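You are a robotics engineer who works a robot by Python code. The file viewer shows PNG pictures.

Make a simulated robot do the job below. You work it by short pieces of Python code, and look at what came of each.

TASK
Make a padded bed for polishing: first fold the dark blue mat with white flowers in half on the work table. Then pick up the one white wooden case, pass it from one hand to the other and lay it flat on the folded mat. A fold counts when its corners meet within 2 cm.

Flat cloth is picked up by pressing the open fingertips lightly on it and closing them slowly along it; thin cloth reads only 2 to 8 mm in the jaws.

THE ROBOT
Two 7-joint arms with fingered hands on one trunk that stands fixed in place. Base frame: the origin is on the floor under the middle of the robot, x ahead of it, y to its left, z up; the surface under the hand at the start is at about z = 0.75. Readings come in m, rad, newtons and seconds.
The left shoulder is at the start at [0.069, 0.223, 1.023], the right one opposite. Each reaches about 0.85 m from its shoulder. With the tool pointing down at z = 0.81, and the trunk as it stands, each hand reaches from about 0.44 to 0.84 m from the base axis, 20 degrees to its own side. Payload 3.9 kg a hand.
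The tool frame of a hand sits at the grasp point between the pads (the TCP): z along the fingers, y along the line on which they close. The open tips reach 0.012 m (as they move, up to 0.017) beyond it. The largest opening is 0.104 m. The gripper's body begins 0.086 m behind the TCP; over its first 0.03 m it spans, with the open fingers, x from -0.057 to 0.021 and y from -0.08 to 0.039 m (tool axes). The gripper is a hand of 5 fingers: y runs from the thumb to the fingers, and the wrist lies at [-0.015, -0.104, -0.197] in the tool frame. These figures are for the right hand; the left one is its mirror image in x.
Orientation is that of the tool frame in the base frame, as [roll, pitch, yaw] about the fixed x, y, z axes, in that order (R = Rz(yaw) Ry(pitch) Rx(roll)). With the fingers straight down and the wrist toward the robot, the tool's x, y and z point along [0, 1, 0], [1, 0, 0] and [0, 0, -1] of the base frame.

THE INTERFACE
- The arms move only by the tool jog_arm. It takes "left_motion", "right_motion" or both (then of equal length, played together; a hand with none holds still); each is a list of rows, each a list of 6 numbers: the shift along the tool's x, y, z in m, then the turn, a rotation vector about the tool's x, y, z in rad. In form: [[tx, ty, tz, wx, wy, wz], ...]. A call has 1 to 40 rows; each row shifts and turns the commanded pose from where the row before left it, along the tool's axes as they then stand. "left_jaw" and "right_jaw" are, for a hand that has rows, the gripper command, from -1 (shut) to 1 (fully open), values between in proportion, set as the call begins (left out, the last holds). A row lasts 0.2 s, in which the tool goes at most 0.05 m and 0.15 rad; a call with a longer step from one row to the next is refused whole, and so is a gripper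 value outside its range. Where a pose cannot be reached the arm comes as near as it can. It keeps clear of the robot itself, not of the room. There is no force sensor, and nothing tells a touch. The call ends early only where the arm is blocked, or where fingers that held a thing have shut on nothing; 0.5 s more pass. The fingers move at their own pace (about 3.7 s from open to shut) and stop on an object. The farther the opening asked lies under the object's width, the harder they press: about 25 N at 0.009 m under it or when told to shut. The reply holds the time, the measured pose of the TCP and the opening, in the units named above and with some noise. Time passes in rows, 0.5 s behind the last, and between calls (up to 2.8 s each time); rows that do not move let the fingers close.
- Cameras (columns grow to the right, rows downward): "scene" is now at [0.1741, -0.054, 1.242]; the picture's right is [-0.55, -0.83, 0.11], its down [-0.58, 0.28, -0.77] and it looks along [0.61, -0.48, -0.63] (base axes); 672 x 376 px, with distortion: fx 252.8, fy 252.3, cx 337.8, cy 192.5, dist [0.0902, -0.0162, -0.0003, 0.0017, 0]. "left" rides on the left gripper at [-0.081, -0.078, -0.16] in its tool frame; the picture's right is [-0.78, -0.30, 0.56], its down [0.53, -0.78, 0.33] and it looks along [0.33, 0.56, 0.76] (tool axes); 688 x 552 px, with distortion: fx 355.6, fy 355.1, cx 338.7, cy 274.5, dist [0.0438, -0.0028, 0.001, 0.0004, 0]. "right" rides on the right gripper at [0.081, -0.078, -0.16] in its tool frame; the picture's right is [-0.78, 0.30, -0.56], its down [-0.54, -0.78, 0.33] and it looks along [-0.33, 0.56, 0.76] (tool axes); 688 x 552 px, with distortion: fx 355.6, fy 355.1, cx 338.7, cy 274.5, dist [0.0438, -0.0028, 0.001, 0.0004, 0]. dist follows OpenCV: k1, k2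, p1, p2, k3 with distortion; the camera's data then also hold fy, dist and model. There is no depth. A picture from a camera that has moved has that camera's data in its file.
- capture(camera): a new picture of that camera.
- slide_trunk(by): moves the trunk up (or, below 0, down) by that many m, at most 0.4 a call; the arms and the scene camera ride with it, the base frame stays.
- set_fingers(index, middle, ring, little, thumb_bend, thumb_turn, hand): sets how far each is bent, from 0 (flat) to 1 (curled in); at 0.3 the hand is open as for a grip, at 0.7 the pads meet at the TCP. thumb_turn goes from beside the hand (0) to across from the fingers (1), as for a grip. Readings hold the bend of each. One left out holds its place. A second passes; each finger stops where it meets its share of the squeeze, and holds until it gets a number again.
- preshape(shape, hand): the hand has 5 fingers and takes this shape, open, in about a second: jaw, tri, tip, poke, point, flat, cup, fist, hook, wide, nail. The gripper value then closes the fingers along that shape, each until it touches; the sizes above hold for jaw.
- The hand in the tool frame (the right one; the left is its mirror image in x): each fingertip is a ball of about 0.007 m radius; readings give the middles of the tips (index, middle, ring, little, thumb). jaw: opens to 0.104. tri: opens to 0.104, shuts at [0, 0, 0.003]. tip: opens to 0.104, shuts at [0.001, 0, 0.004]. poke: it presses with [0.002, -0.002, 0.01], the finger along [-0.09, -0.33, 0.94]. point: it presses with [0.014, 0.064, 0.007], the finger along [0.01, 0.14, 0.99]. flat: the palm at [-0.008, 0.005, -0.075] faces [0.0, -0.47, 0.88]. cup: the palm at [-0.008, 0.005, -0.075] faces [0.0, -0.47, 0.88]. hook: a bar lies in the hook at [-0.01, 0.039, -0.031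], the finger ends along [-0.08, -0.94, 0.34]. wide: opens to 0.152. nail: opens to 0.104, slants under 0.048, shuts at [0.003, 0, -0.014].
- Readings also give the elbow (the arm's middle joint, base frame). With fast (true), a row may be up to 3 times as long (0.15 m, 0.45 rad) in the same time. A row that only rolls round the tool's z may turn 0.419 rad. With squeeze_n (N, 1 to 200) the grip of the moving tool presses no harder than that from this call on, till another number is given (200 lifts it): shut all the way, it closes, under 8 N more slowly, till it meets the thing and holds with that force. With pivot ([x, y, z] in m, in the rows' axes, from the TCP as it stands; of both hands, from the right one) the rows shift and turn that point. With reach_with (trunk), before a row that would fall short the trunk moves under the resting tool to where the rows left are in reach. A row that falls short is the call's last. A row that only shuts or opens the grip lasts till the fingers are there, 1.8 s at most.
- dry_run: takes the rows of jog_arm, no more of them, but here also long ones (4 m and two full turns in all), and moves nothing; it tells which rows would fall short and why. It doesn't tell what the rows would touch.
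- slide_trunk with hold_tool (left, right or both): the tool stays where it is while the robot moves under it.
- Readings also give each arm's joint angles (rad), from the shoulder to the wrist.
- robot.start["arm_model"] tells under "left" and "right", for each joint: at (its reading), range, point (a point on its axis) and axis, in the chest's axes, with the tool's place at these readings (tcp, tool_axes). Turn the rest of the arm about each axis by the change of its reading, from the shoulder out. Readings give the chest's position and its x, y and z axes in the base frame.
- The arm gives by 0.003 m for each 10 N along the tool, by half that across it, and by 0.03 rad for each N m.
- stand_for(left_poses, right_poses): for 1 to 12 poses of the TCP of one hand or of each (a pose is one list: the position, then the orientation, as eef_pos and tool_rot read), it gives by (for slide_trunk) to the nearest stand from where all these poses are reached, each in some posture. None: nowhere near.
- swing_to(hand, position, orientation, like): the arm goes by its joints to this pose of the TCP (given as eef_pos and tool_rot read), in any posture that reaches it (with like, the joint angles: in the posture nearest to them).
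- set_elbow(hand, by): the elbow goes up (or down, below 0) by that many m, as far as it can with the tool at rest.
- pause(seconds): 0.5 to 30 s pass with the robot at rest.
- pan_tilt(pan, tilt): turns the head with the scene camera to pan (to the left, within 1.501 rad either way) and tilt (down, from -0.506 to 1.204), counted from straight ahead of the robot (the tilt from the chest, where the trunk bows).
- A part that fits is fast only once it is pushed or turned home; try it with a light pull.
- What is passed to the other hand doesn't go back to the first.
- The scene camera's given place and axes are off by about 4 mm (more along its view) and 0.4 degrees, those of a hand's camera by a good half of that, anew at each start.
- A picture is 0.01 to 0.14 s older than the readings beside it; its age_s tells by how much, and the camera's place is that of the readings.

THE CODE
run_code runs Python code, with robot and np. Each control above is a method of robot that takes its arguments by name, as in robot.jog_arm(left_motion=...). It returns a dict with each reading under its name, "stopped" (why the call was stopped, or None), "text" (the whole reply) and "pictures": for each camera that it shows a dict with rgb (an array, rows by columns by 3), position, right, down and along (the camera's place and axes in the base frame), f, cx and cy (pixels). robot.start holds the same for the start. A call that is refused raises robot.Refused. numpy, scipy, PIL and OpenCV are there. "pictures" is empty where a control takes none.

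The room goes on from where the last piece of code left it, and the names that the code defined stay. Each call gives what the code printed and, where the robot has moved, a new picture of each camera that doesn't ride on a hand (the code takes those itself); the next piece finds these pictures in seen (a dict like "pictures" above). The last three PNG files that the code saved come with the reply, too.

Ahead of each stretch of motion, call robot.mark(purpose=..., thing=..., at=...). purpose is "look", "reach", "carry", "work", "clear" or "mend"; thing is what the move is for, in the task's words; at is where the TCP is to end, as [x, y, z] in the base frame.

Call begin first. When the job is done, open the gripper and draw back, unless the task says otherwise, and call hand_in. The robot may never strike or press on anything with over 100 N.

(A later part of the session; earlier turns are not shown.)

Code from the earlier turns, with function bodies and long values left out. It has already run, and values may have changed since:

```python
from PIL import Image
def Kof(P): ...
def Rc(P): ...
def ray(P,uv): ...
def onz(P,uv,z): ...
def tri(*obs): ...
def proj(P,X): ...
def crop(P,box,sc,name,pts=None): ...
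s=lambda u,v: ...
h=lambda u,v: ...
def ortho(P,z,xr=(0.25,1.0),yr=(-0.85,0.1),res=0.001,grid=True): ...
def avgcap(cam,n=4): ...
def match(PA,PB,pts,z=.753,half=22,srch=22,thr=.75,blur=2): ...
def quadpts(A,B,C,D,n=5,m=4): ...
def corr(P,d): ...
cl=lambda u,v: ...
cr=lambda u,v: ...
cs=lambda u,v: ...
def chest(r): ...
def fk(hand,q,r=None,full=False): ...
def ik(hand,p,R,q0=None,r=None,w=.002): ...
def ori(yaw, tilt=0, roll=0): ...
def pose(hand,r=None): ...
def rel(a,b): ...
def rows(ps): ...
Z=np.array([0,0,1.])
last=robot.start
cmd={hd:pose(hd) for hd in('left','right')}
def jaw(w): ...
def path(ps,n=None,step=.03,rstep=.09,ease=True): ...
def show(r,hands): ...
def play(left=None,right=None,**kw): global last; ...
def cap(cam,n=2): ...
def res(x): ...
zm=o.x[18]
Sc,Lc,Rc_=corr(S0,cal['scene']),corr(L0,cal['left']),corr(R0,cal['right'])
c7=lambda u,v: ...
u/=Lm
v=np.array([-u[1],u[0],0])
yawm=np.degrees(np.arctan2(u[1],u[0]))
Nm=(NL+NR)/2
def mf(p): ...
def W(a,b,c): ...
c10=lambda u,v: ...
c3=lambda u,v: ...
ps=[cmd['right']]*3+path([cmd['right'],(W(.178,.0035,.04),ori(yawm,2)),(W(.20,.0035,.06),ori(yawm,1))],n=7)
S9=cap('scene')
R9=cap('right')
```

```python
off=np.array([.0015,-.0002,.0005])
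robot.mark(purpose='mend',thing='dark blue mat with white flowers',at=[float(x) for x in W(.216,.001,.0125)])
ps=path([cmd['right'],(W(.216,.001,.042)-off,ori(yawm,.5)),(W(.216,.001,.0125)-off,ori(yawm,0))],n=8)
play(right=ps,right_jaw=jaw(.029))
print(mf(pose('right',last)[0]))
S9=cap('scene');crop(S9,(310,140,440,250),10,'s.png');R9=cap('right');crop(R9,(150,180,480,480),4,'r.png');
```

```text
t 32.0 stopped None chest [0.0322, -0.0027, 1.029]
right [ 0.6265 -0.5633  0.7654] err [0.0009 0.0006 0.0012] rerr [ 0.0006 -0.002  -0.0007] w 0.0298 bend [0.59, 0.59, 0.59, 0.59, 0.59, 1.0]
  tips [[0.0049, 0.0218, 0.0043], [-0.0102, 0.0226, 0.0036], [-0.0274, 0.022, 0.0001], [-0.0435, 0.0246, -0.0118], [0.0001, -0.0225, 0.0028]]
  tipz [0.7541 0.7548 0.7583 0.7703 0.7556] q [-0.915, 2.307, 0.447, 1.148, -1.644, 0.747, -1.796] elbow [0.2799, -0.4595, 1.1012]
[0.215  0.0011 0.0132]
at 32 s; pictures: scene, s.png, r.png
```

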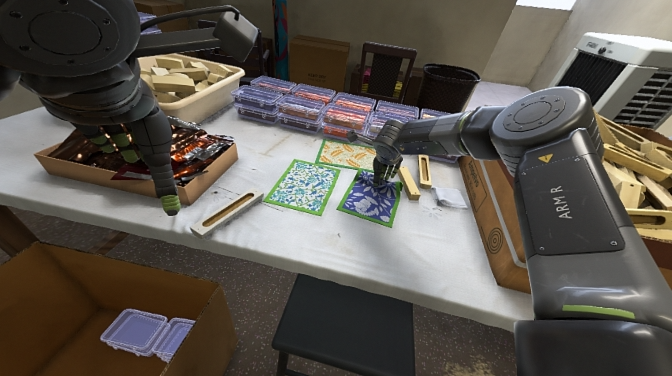

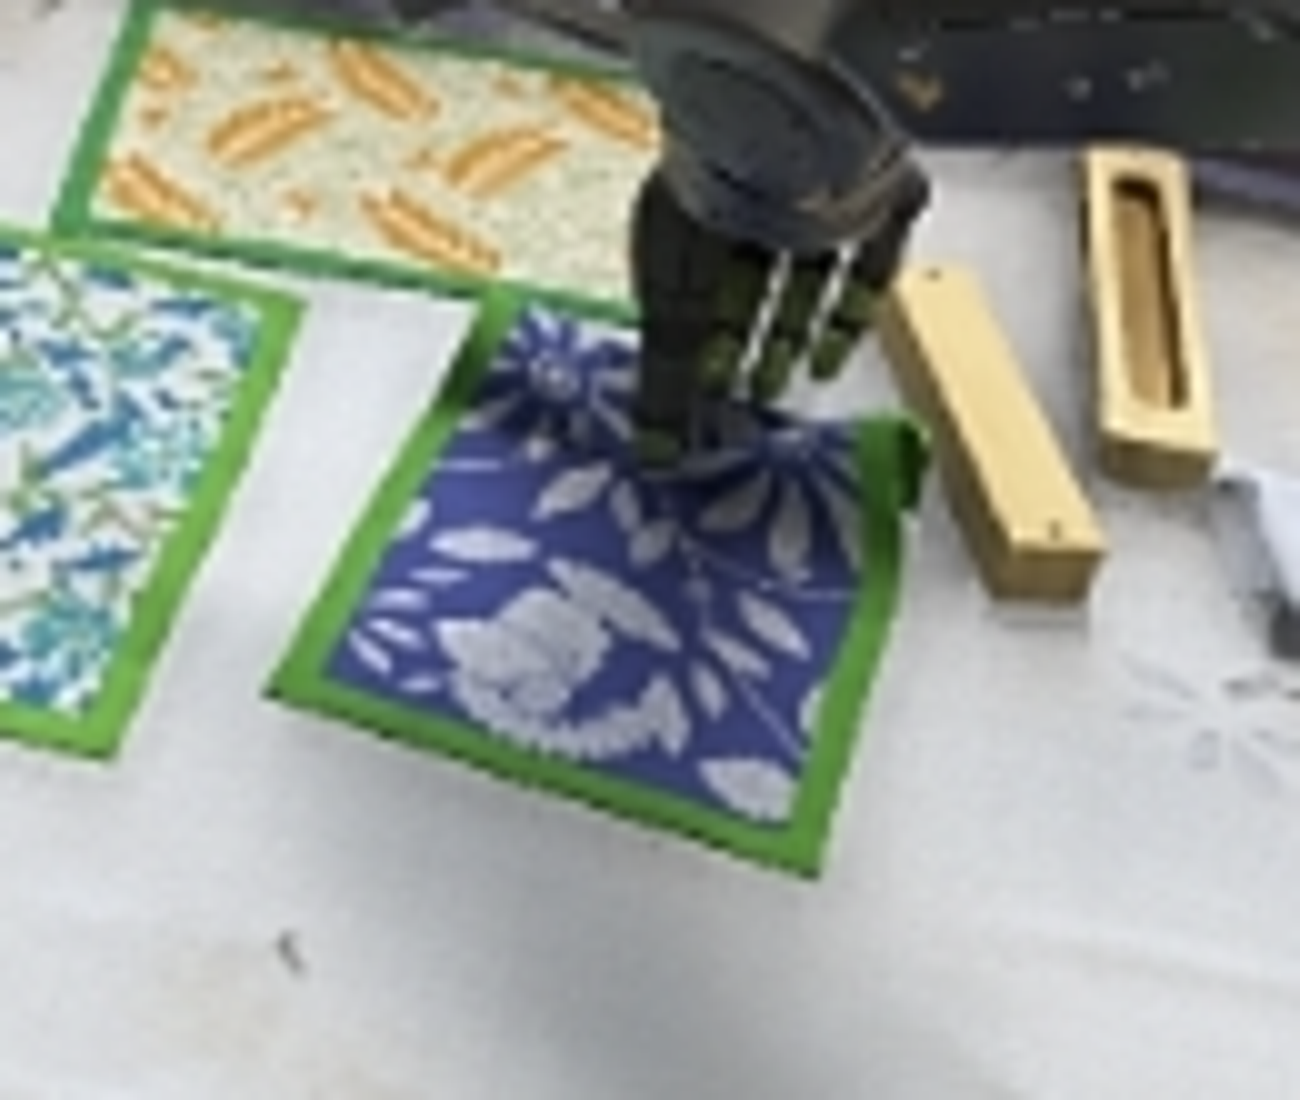

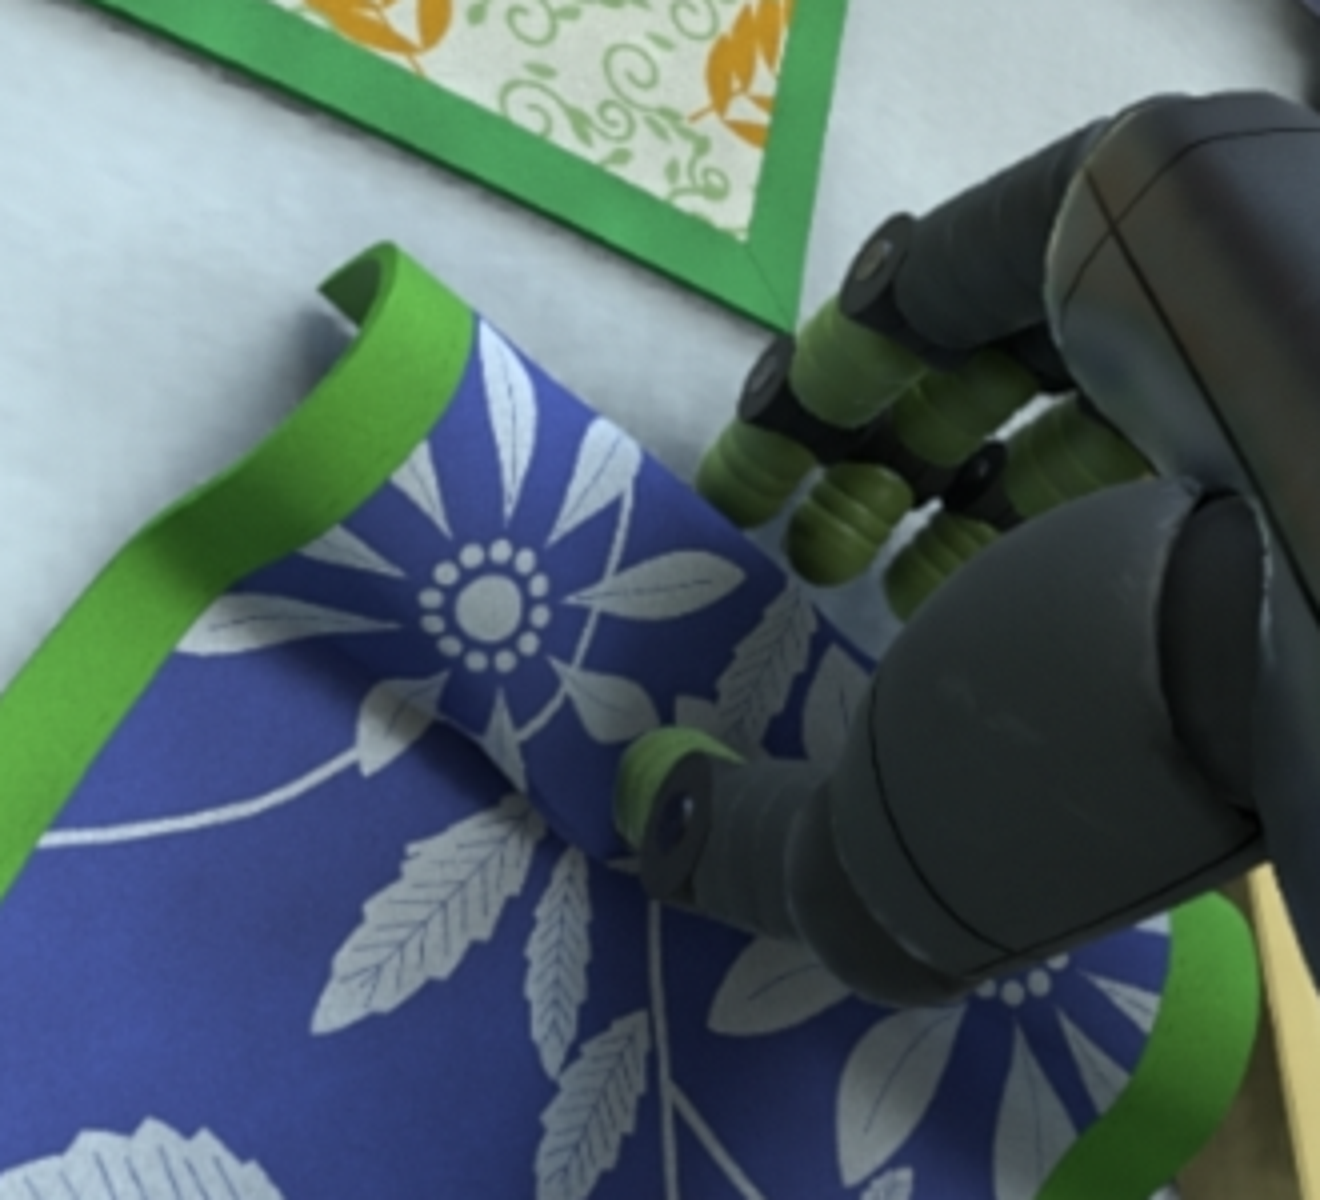

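```python
p0,R_=cmd['right'];tg=(p0-.0016*Z-.006*u,R_)
play(right=path([cmd['right'],(p0-.0016*Z-.002*u,R_),tg],n=5,ease=False)+[tg]*5,right_jaw=-1,squeeze_n=6)
print(mf(pose('right',last)[0]))
S9=cap('scene');crop(S9,(310,140,440,250),10,'s.png');R9=cap('right');crop(R9,(150,180,480,480),4,'r.png');
```

```text
t 34.1 stopped None chest [0.032, -0.0026, 1.029]
right [ 0.6225 -0.5598  0.764 ] err [ 0.0006 -0.0006  0.0014] rerr [-0.0016 -0.002  -0.0007] w 0.0001 bend [0.67, 0.7, 0.72, 0.72, 0.7, 1.0]
  tips [[0.0055, 0.0068, 0.0052], [-0.0106, 0.0047, 0.0056], [-0.0283, 0.0003, 0.0014], [-0.0427, 0.0018, -0.0127], [0.0002, -0.0107, 0.0053]]
  tipz [0.7518 0.7514 0.7557 0.7698 0.7517] q [-0.897, 2.304, 0.433, 1.182, -1.667, 0.747, -1.763] elbow [0.2796, -0.4619, 1.1067]
[0.2098 0.0001 0.0118]
at 34 s; pictures: scene, s.png, r.png
```

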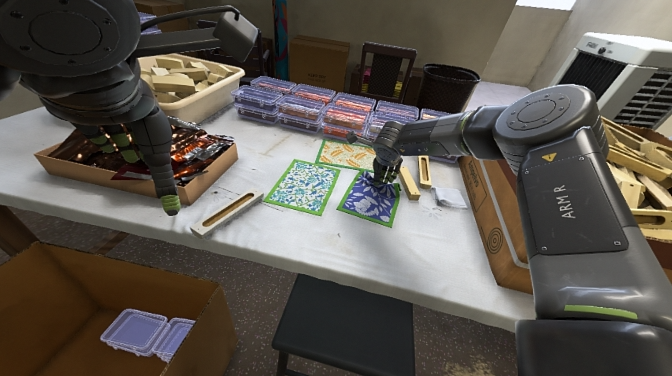

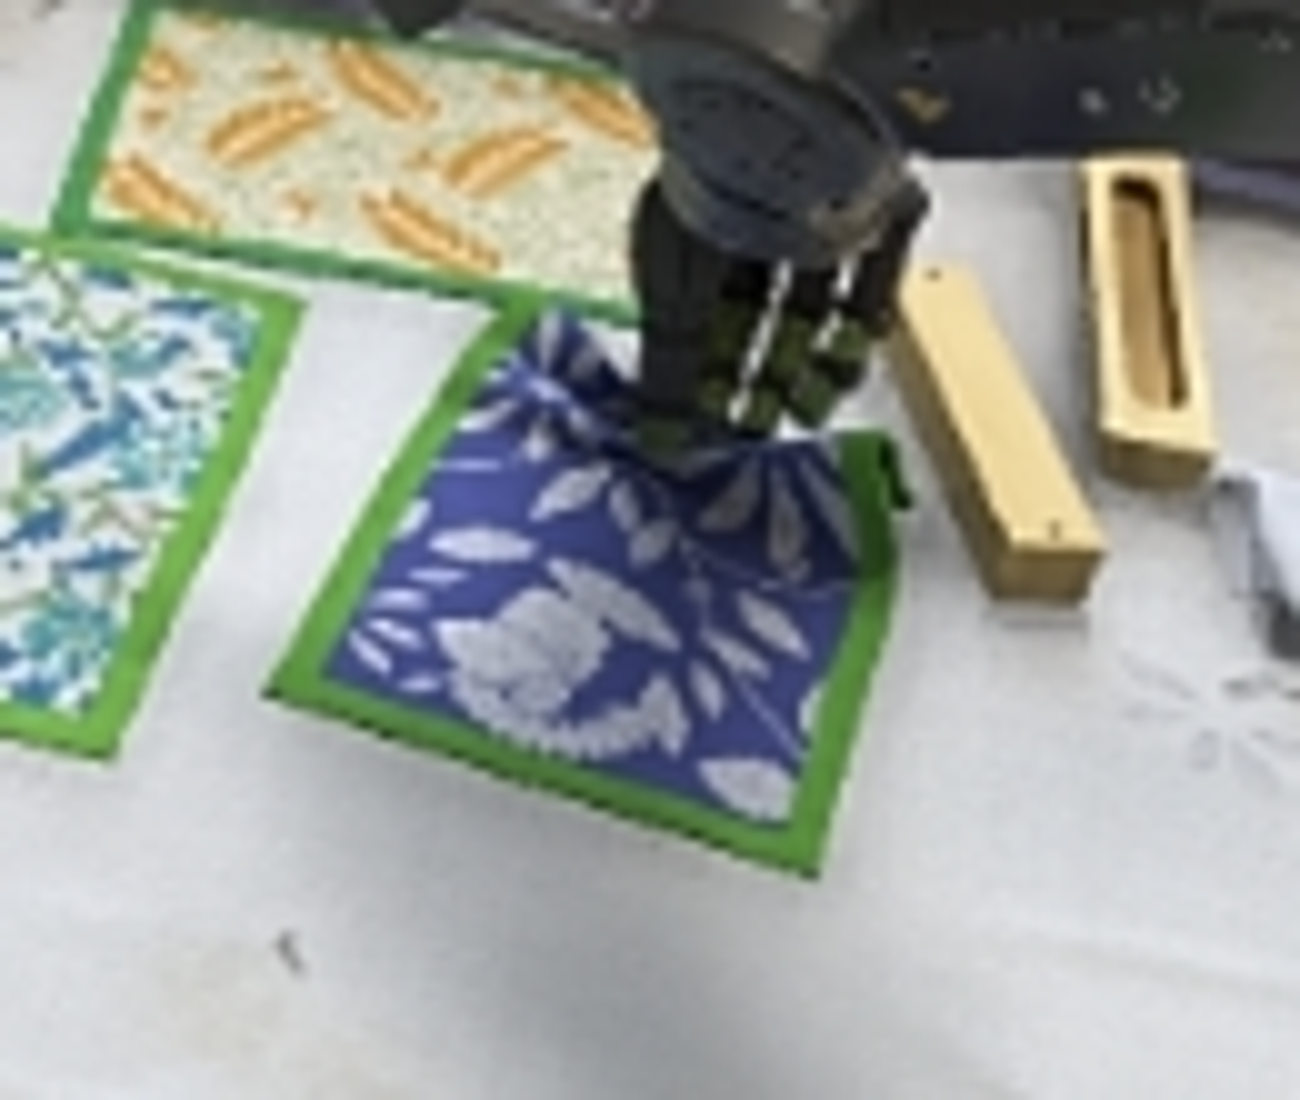

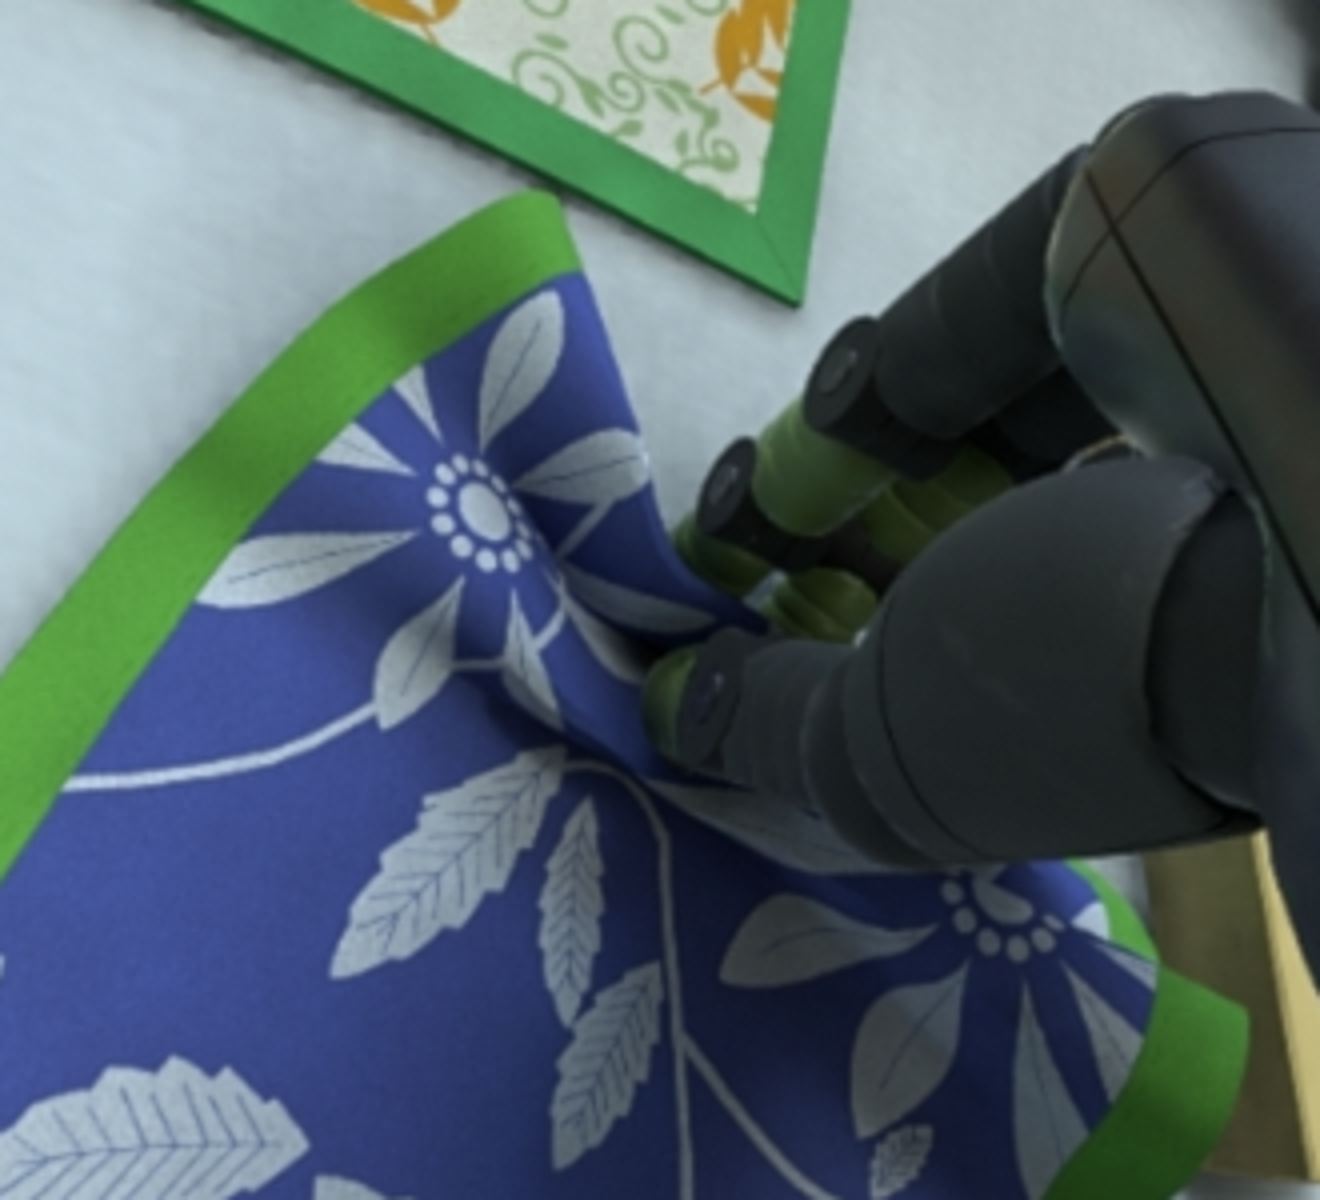

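```python
robot.mark(purpose='work',thing='dark blue mat with white flowers',at=[float(x) for x in W(.07,.002,.024)])
off=np.array([.0008,0,.001])
ps=path([cmd['right'],(W(.207,.001,.045)-off,ori(yawm,4)),(W(.172,.002,.076)-off,ori(yawm,15)),(W(.13,.002,.07)-off,ori(yawm,27)),(W(.092,.002,.046)-off,ori(yawm,38))],n=20)
play(right=ps)
print(mf(pose('right',last)[0]))
S9=cap('scene');crop(S9,(310,140,440,250),10,'s.png');R9=cap('right');crop(R9,(0,150,500,552),3,'r.png');
```

```text
t 38.5 stopped None chest [0.032, -0.0014, 1.0305]
right [ 0.5523 -0.4665  0.7982] err [ 0.0016 -0.0007  0.001 ] rerr [-0.0024  0.0024 -0.0015] w 0.0001 bend [0.67, 0.69, 0.72, 0.72, 0.7, 1.0]
  tips [[0.0055, 0.0068, 0.0052], [-0.0111, 0.0051, 0.0064], [-0.0284, 0.0001, -0.0002], [-0.0427, 0.0018, -0.0127], [0.0, -0.0102, 0.005]]
  tipz [0.7913 0.7893 0.7914 0.8023 0.781 ] q [-0.819, 2.381, 0.3, 1.981, -2.691, 1.504, -0.62] elbow [0.2844, -0.4452, 1.1311]
[0.093  0.0022 0.046 ]
at 39 s; pictures: scene, s.png, r.png
```

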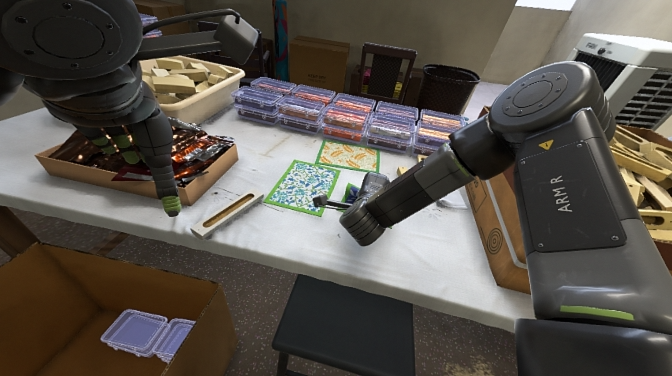

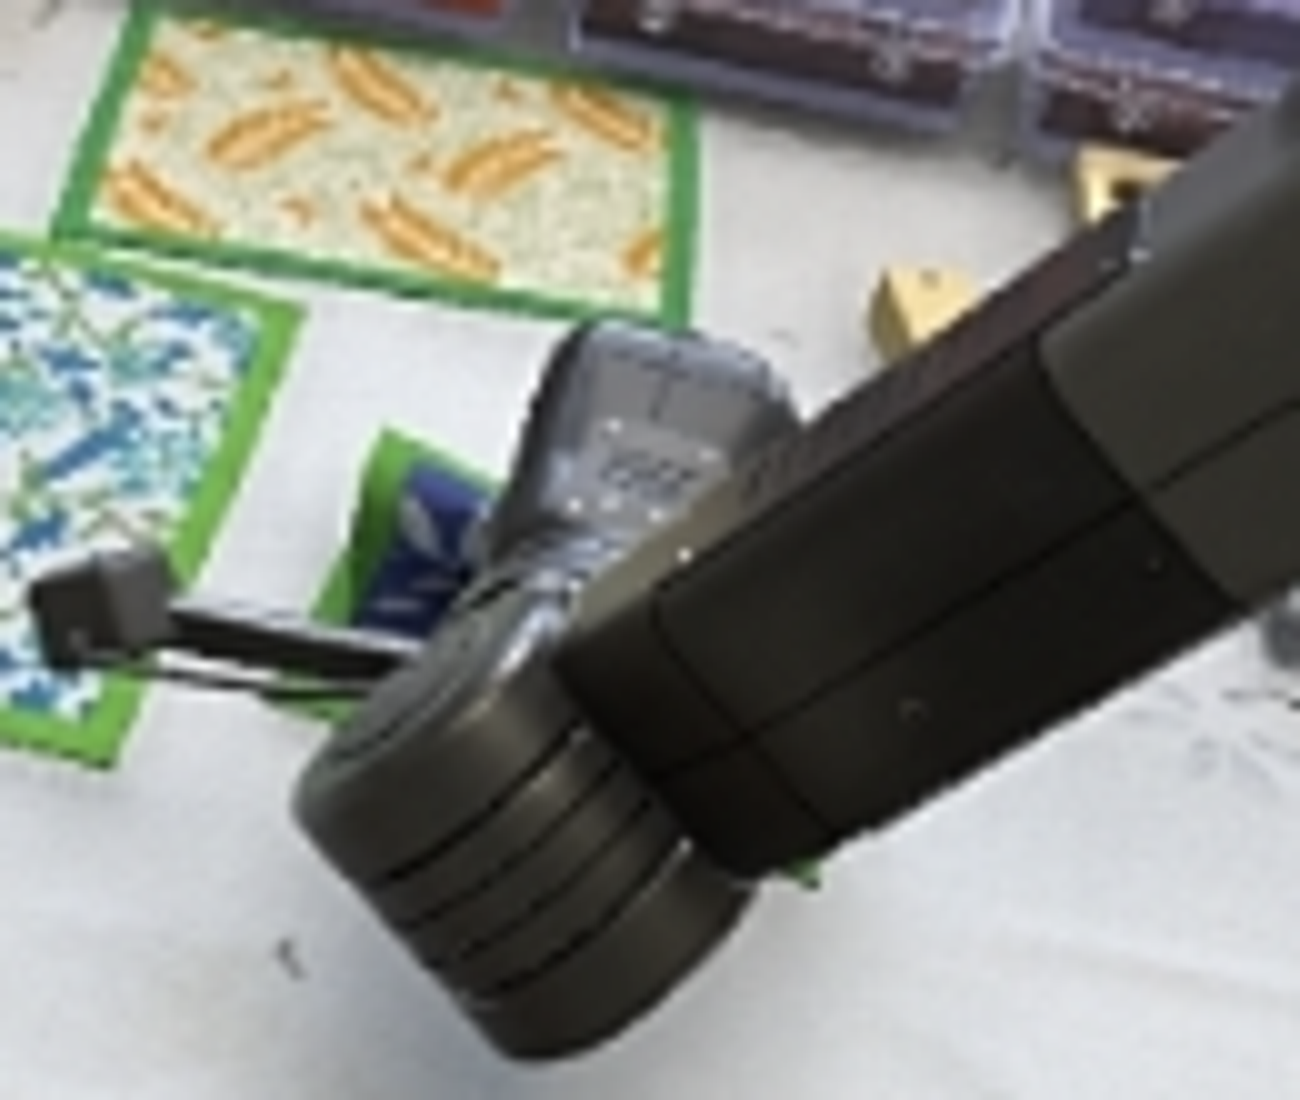

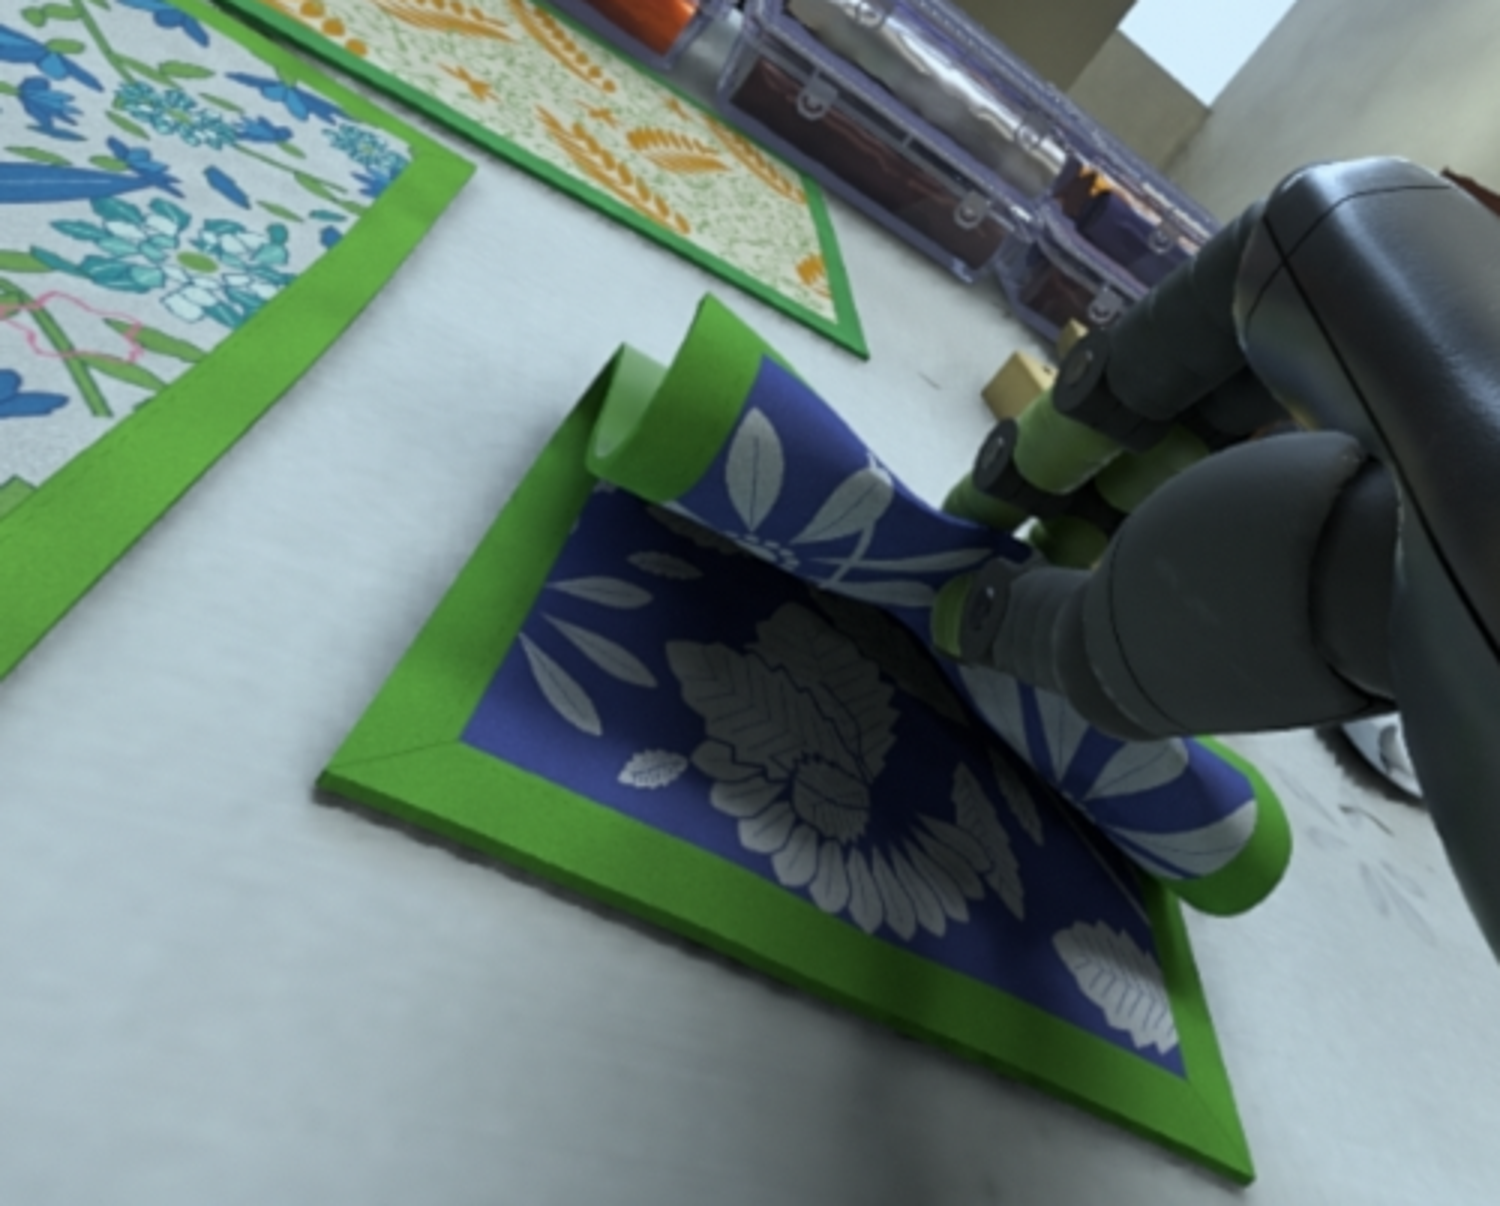

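```python
print('bottom',mf(onz(R9,c3(318,775),zm)),mf(onz(R9,c3(1253,1178),zm)))
for n,a,b in [('FL',(708,292),(385,428)),('inner',(765,356),(418,462)),('petal',(755,465),(420,515))]:
    x,e=tri((R9,c3(*a)),(S9,c10(*b)));print(n,mf(x),e)
def onv(P,uv,vv):
    o,d=ray(P,uv);return mf(o+d*(vv-(o-Nm)@v)/(d@v))
for p in [(560,425),(600,372),(624,343),(608,395),(592,435),(588,465),(615,455),(650,405),(690,335),(708,292)]: print(p,onv(R9,c3(*p),.079))
for p in [(1180,905),(1160,880),(1225,915),(1270,895),(1292,845),(1265,780),(1215,740)]: print(p,onv(R9,c3(*p),-.078))
```

```text
bottom [0.0408 0.0796 0.    ] [ 0.0385 -0.0804  0.    ]
FL [0.1052 0.0715 0.0548] [0.0002, 0.0002]
inner [0.0956 0.0588 0.0541] [0.0005, 0.0005]
petal [0.0839 0.0525 0.0438] [0.0011, 0.0011]
(560, 425) [0.0913 0.079  0.0276]
(600, 372) [0.083  0.079  0.0435]
(624, 343) [0.072  0.079  0.0548]
(608, 395) [0.0275 0.079  0.0705]
(592, 435) [0.0118 0.079  0.0751]
(588, 465) [-0.0033  0.079   0.0818]
(615, 455) [-0.0147  0.079   0.0901]
(650, 405) [-0.0138  0.079   0.0933]
(690, 335) [-0.0079  0.079   0.0956]
(708, 292) [0.0008 0.079  0.0952]
(1180, 905) [ 0.0876 -0.078   0.0032]
(1160, 880) [ 0.0963 -0.078  -0.0001]
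(1225, 915) [ 0.0782 -0.078   0.0132]
(1270, 895) [ 0.0745 -0.078   0.0247]
(1292, 845) [ 0.0794 -0.078   0.0335]
(1265, 780) [ 0.096  -0.078   0.0338]
(1215, 740) [ 0.1148 -0.078   0.026 ]
at 39 s; pictures: none, as the robot has not moved
```

```python
for z in (.01,.015,.02,.025): print(z,'loop',mf(onz(R9,c3(624,343),zm+z)),'noseL',mf(onz(R9,c3(588,465),zm+z)),'flowerL',mf(onz(R9,c3(765,555),zm+z)),'flowerR',mf(onz(R9,c3(1072,802),zm+z)))
print('mat flowerR',mf(onz(Rc_,c7(1045,653),zm)),'petal end',mf(onz(Rc_,c7(1212,710),zm)),'petal2 end',mf(onz(Rc_,c7(1218,575),zm)))
print(onv(R9,c3(1255,805),-.064),onv(R9,c3(1183,745),-.04))
a=np.array(Image.fromarray(cap('right',6)['rgb']).crop((150,230,450,480)).resize((1500,1250),Image.BICUBIC))/255
Image.fromarray((a**.55*255).astype('u1')).save('r.png')
```

```text
0.01 loop [0.1659 0.0757 0.01  ] noseL [0.1137 0.0702 0.01  ] flowerL [0.116  0.0323 0.01  ] flowerR [ 0.0915 -0.0433  0.01  ]
0.015 loop [0.1554 0.0761 0.015 ] noseL [0.1055 0.0708 0.015 ] flowerL [0.1078 0.0346 0.015 ] flowerR [ 0.0844 -0.0377  0.015 ]
0.02 loop [0.1449 0.0764 0.02  ] noseL [0.0974 0.0715 0.02  ] flowerL [0.0995 0.0369 0.02  ] flowerR [ 0.0772 -0.032   0.02  ]
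0.025 loop [0.1344 0.0768 0.025 ] noseL [0.0892 0.0721 0.025 ] flowerL [0.0912 0.0392 0.025 ] flowerR [ 0.07   -0.0263  0.025 ]
mat flowerR [ 0.1727 -0.0494  0.    ] petal end [ 0.2124 -0.0673  0.    ] petal2 end [ 0.2235 -0.0369 -0.    ]
[ 0.079  -0.064   0.0373] [ 0.0764 -0.04    0.0419]
at 39 s; pictures: r.png
```

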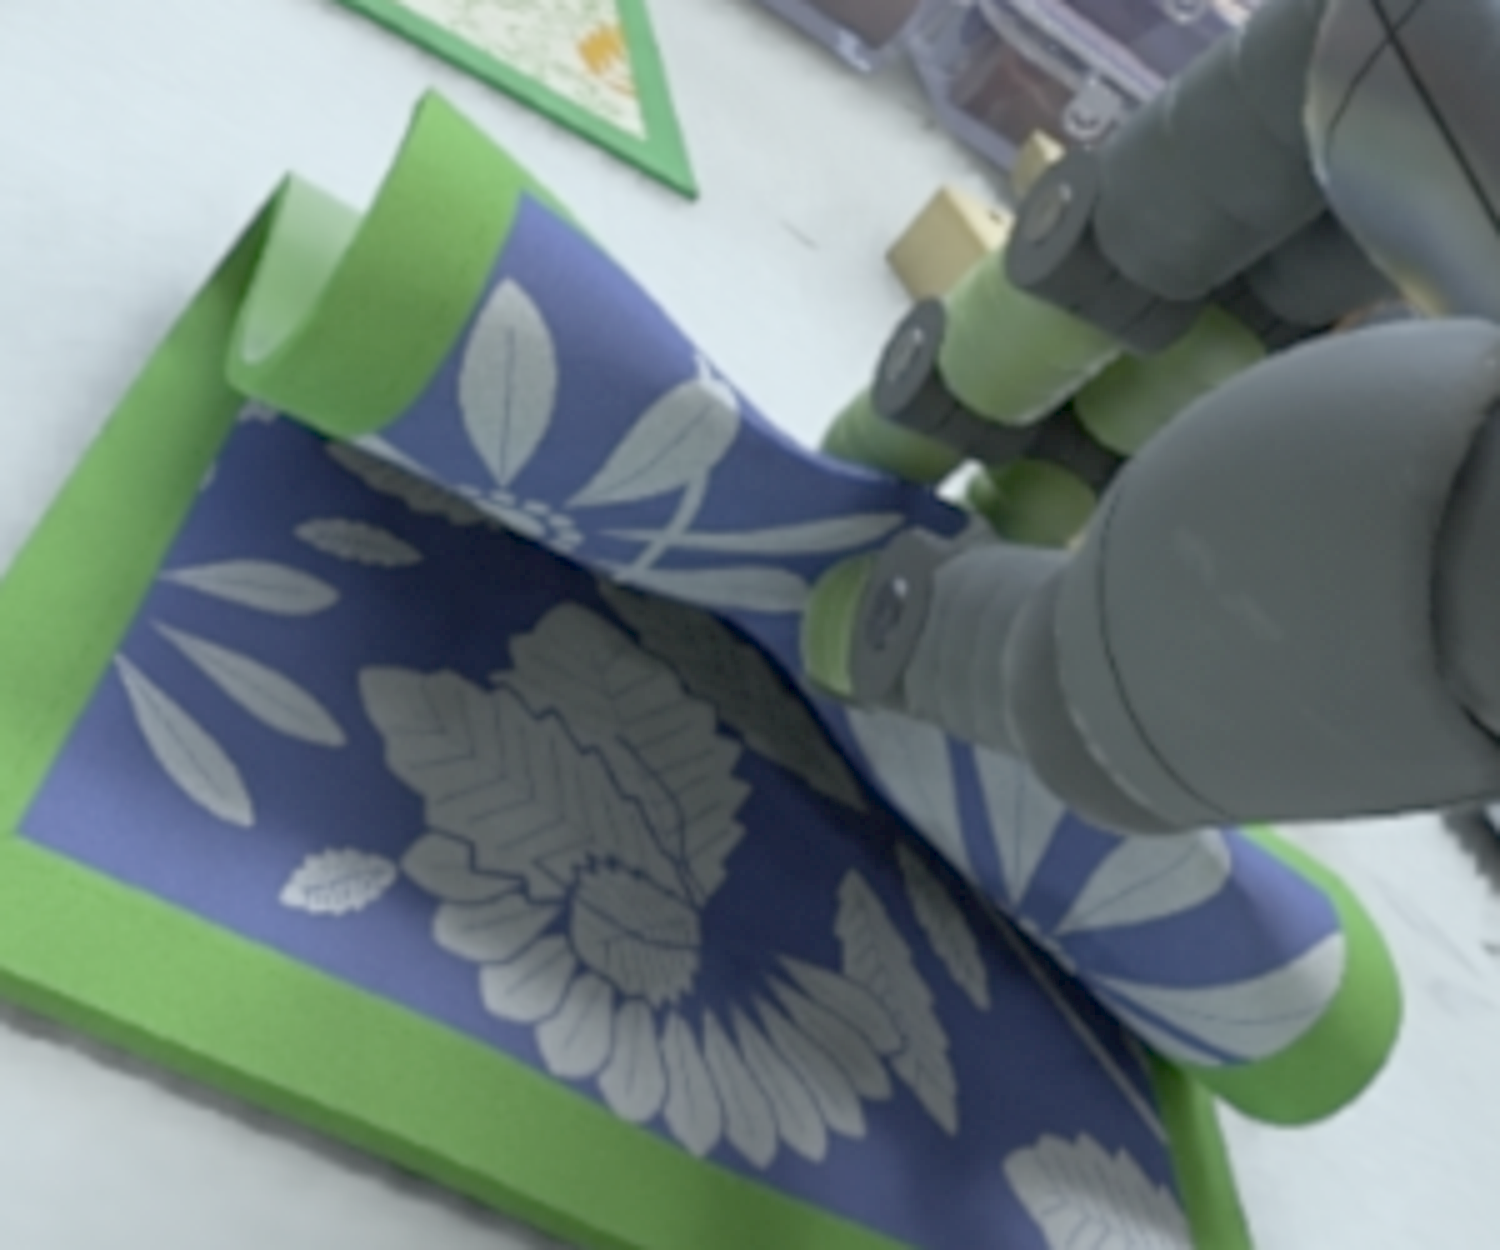

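```python
pp,RR=pose('right',last)
def ontool(P,uv,x):
    o,d=ray(P,uv);o=RR.T@(o-pp);d=RR.T@d;return o+d*(x-o[0])/d[0]
for p,x in [((987,598),.007),((935,625),0),((965,660),0),((1055,690),0),((1090,725),0),((1150,740),0),((1250,735),0),((1380,715),0)]:
    t=ontool(R9,c3(*p),x);print(p,t,[round(float((ori(yawm,a)@t)[2]),4) for a in (38,45,50)])
print(robot.dry_run(right_motion=rows([cmd['right'],(W(.083,.003,.04),ori(yawm,49)),(W(.02,.003,.04),ori(yawm,42)),(W(.0,.003,.1),ori(yawm,25))]))['text'])
```

```text
(987, 598) [ 0.007  -0.0124 -0.0111] [0.0012, -0.0009, -0.0023]
(935, 625) [ 0.     -0.0084  0.0198] [-0.0208, -0.02, -0.0192]
(965, 660) [ 0.     -0.018   0.0029] [-0.0134, -0.0148, -0.0157]
(1055, 690) [ 0.     -0.0271 -0.028 ] [0.0054, 0.0007, -0.0027]
(1090, 725) [ 0.     -0.0334 -0.0391] [0.0102, 0.004, -0.0005]
(1150, 740) [ 0.     -0.0365 -0.0526] [0.019, 0.0114, 0.0058]
(1250, 735) [ 0.     -0.0372 -0.07  ] [0.0322, 0.0232, 0.0165]
(1380, 715) [ 0.     -0.0365 -0.0876] [0.0466, 0.0361, 0.0284]
every row is in reach
right fingertips at the last pose, as now bent (base frame): [[0.507, -0.395, 0.851], [0.493, -0.405, 0.849], [0.475, -0.41, 0.852], [0.461, -0.416, 0.864], [0.493, -0.387, 0.843]]
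at 39 s; pictures: scene
```

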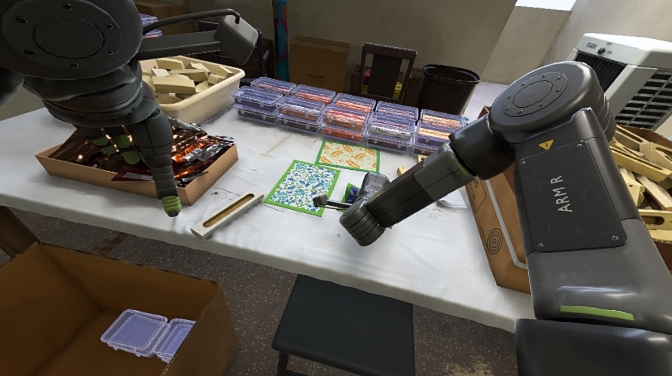

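```python
play(right=path([cmd['right'],(W(.081,.003,.036)-off,ori(yawm,49))],n=5))
print(mf(pose('right',last)[0]))
S9=cap('scene');crop(S9,(310,140,440,250),10,'s.png');R9=cap('right');crop(R9,(0,150,500,552),3,'r.png');
```

```text
t 40.0 stopped None chest [0.0321, -0.0013, 1.0306]
right [ 0.5469 -0.4566  0.7881] err [ 0.0022 -0.0001  0.0009] rerr [ 0.0016 -0.0014 -0.0041] w 0.0001 bend [0.67, 0.69, 0.72, 0.72, 0.7, 1.0]
  tips [[0.0055, 0.0068, 0.0052], [-0.0111, 0.0051, 0.0064], [-0.0284, 0.0001, -0.0002], [-0.0427, 0.0018, -0.0127], [0.0, -0.0102, 0.005]]
  tipz [0.7828 0.7808 0.7814 0.791  0.7701] q [-0.983, 2.477, 0.305, 1.965, -2.773, 1.744, -0.469] elbow [0.3193, -0.4224, 1.0995]
[0.0819 0.004  0.0359]
at 40 s; pictures: scene, s.png, r.png
```

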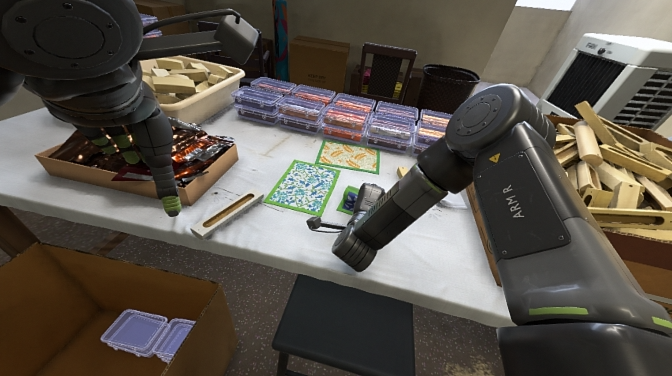

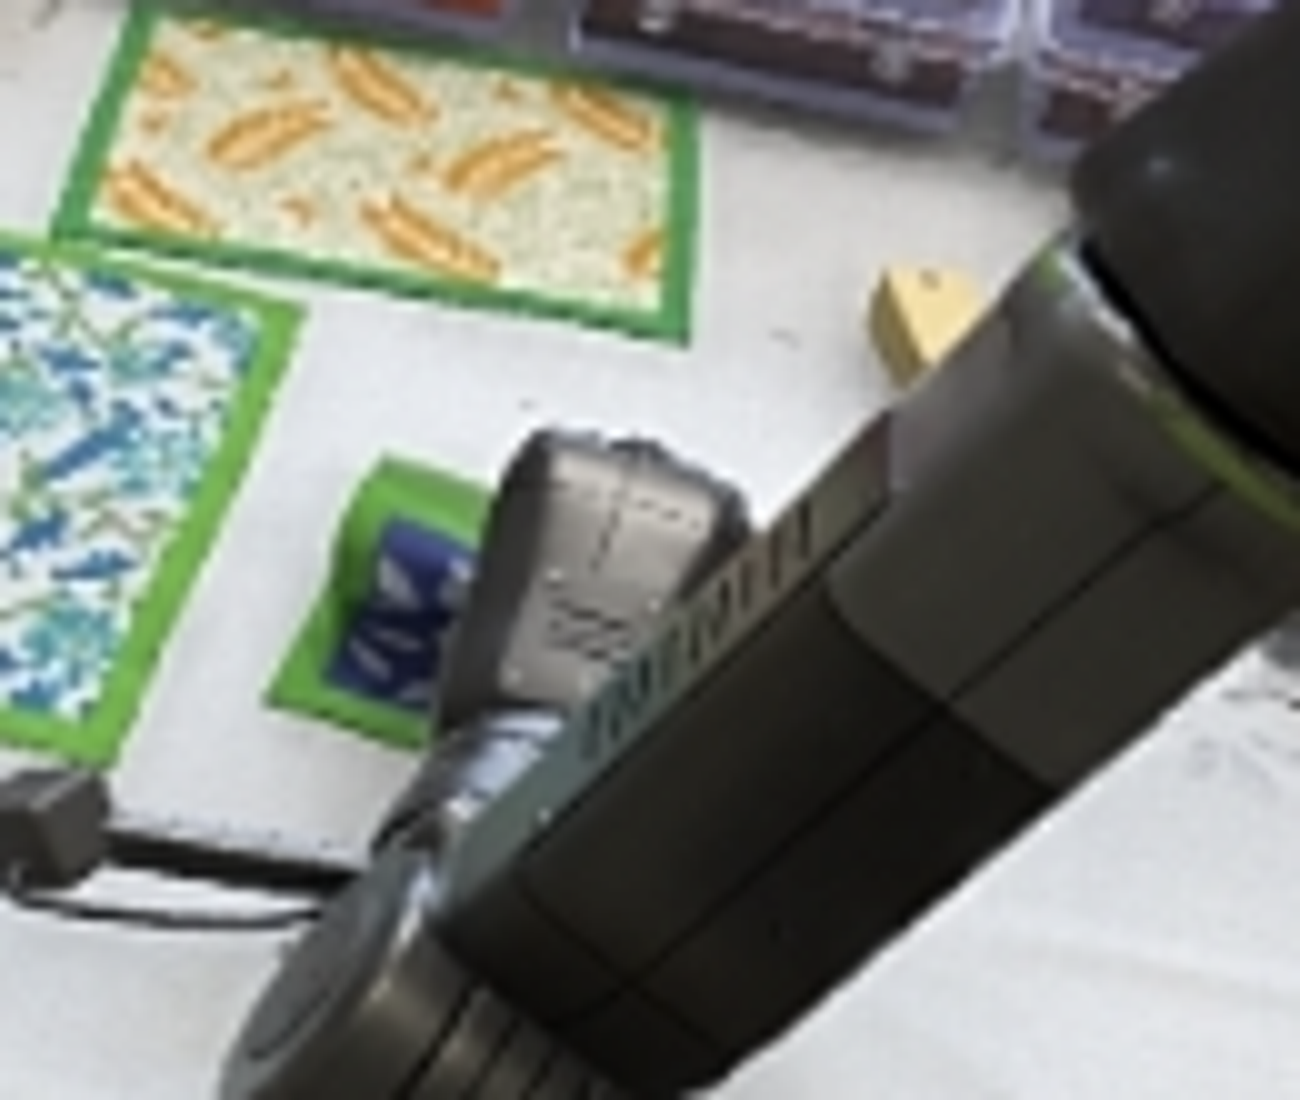

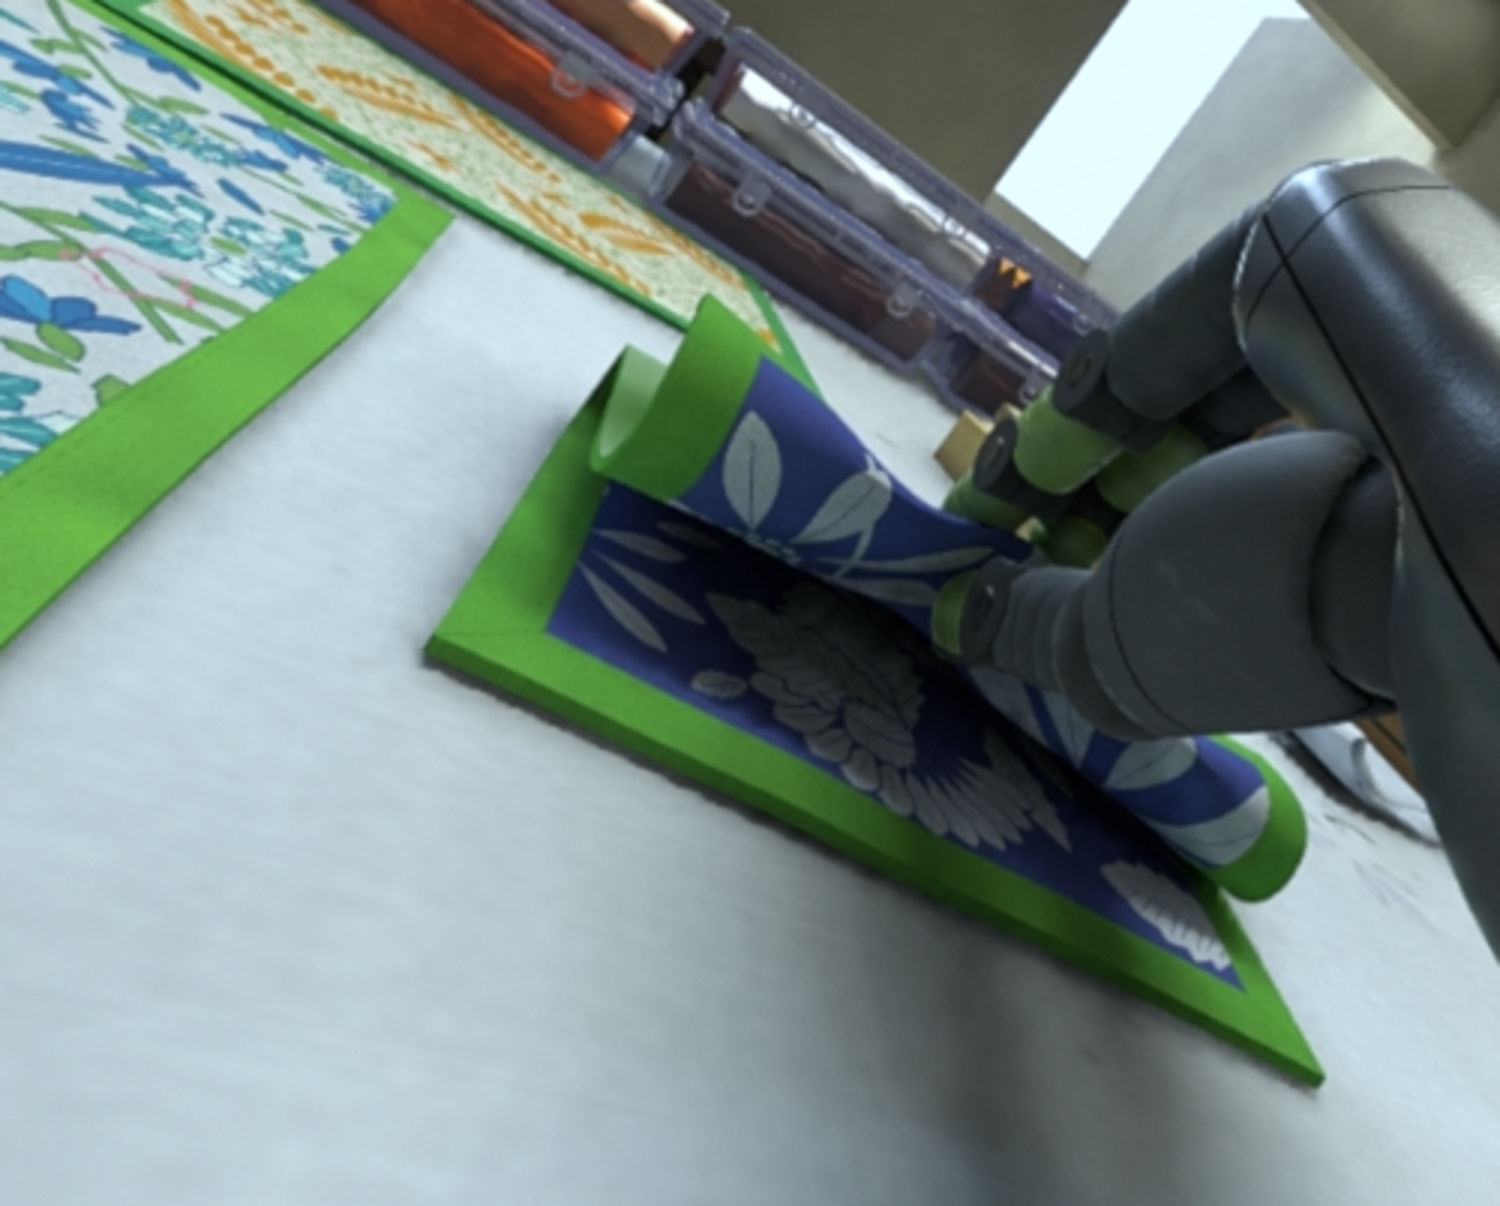

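```python
robot.mark(purpose='clear',thing='dark blue mat with white flowers',at=[float(x) for x in W(.01,.003,.05)])
play(right=[cmd['right']]*2+path([cmd['right'],(W(.074,.003,.037)-off,ori(yawm,48))],n=3),right_jaw=jaw(.02))
print(mf(pose('right',last)[0]))
S9=cap('scene');crop(S9,(310,140,440,250),10,'s.png');R9=cap('right');crop(R9,(0,150,500,552),3,'r.png');
```

```text
t 42.1 stopped None chest [0.032, -0.0012, 1.0306]
right [ 0.5419 -0.4515  0.7886] err [ 0.0015 -0.0005  0.0004] rerr [-0.0038  0.0019 -0.0004] w 0.0205 bend [0.62, 0.62, 0.62, 0.62, 0.62, 1.0]
  tips [[0.0071, 0.0172, 0.0045], [-0.0112, 0.0175, 0.0041], [-0.0281, 0.0183, -0.0002], [-0.0427, 0.0202, -0.0117], [-0.0001, -0.018, 0.0034]]
  tipz [0.7914 0.7919 0.7954 0.8044 0.7659] q [-0.97, 2.471, 0.307, 1.99, -2.766, 1.747, -0.468] elbow [0.3173, -0.4248, 1.107]
[0.0748 0.0032 0.0364]
at 42 s; pictures: scene, s.png, r.png
```

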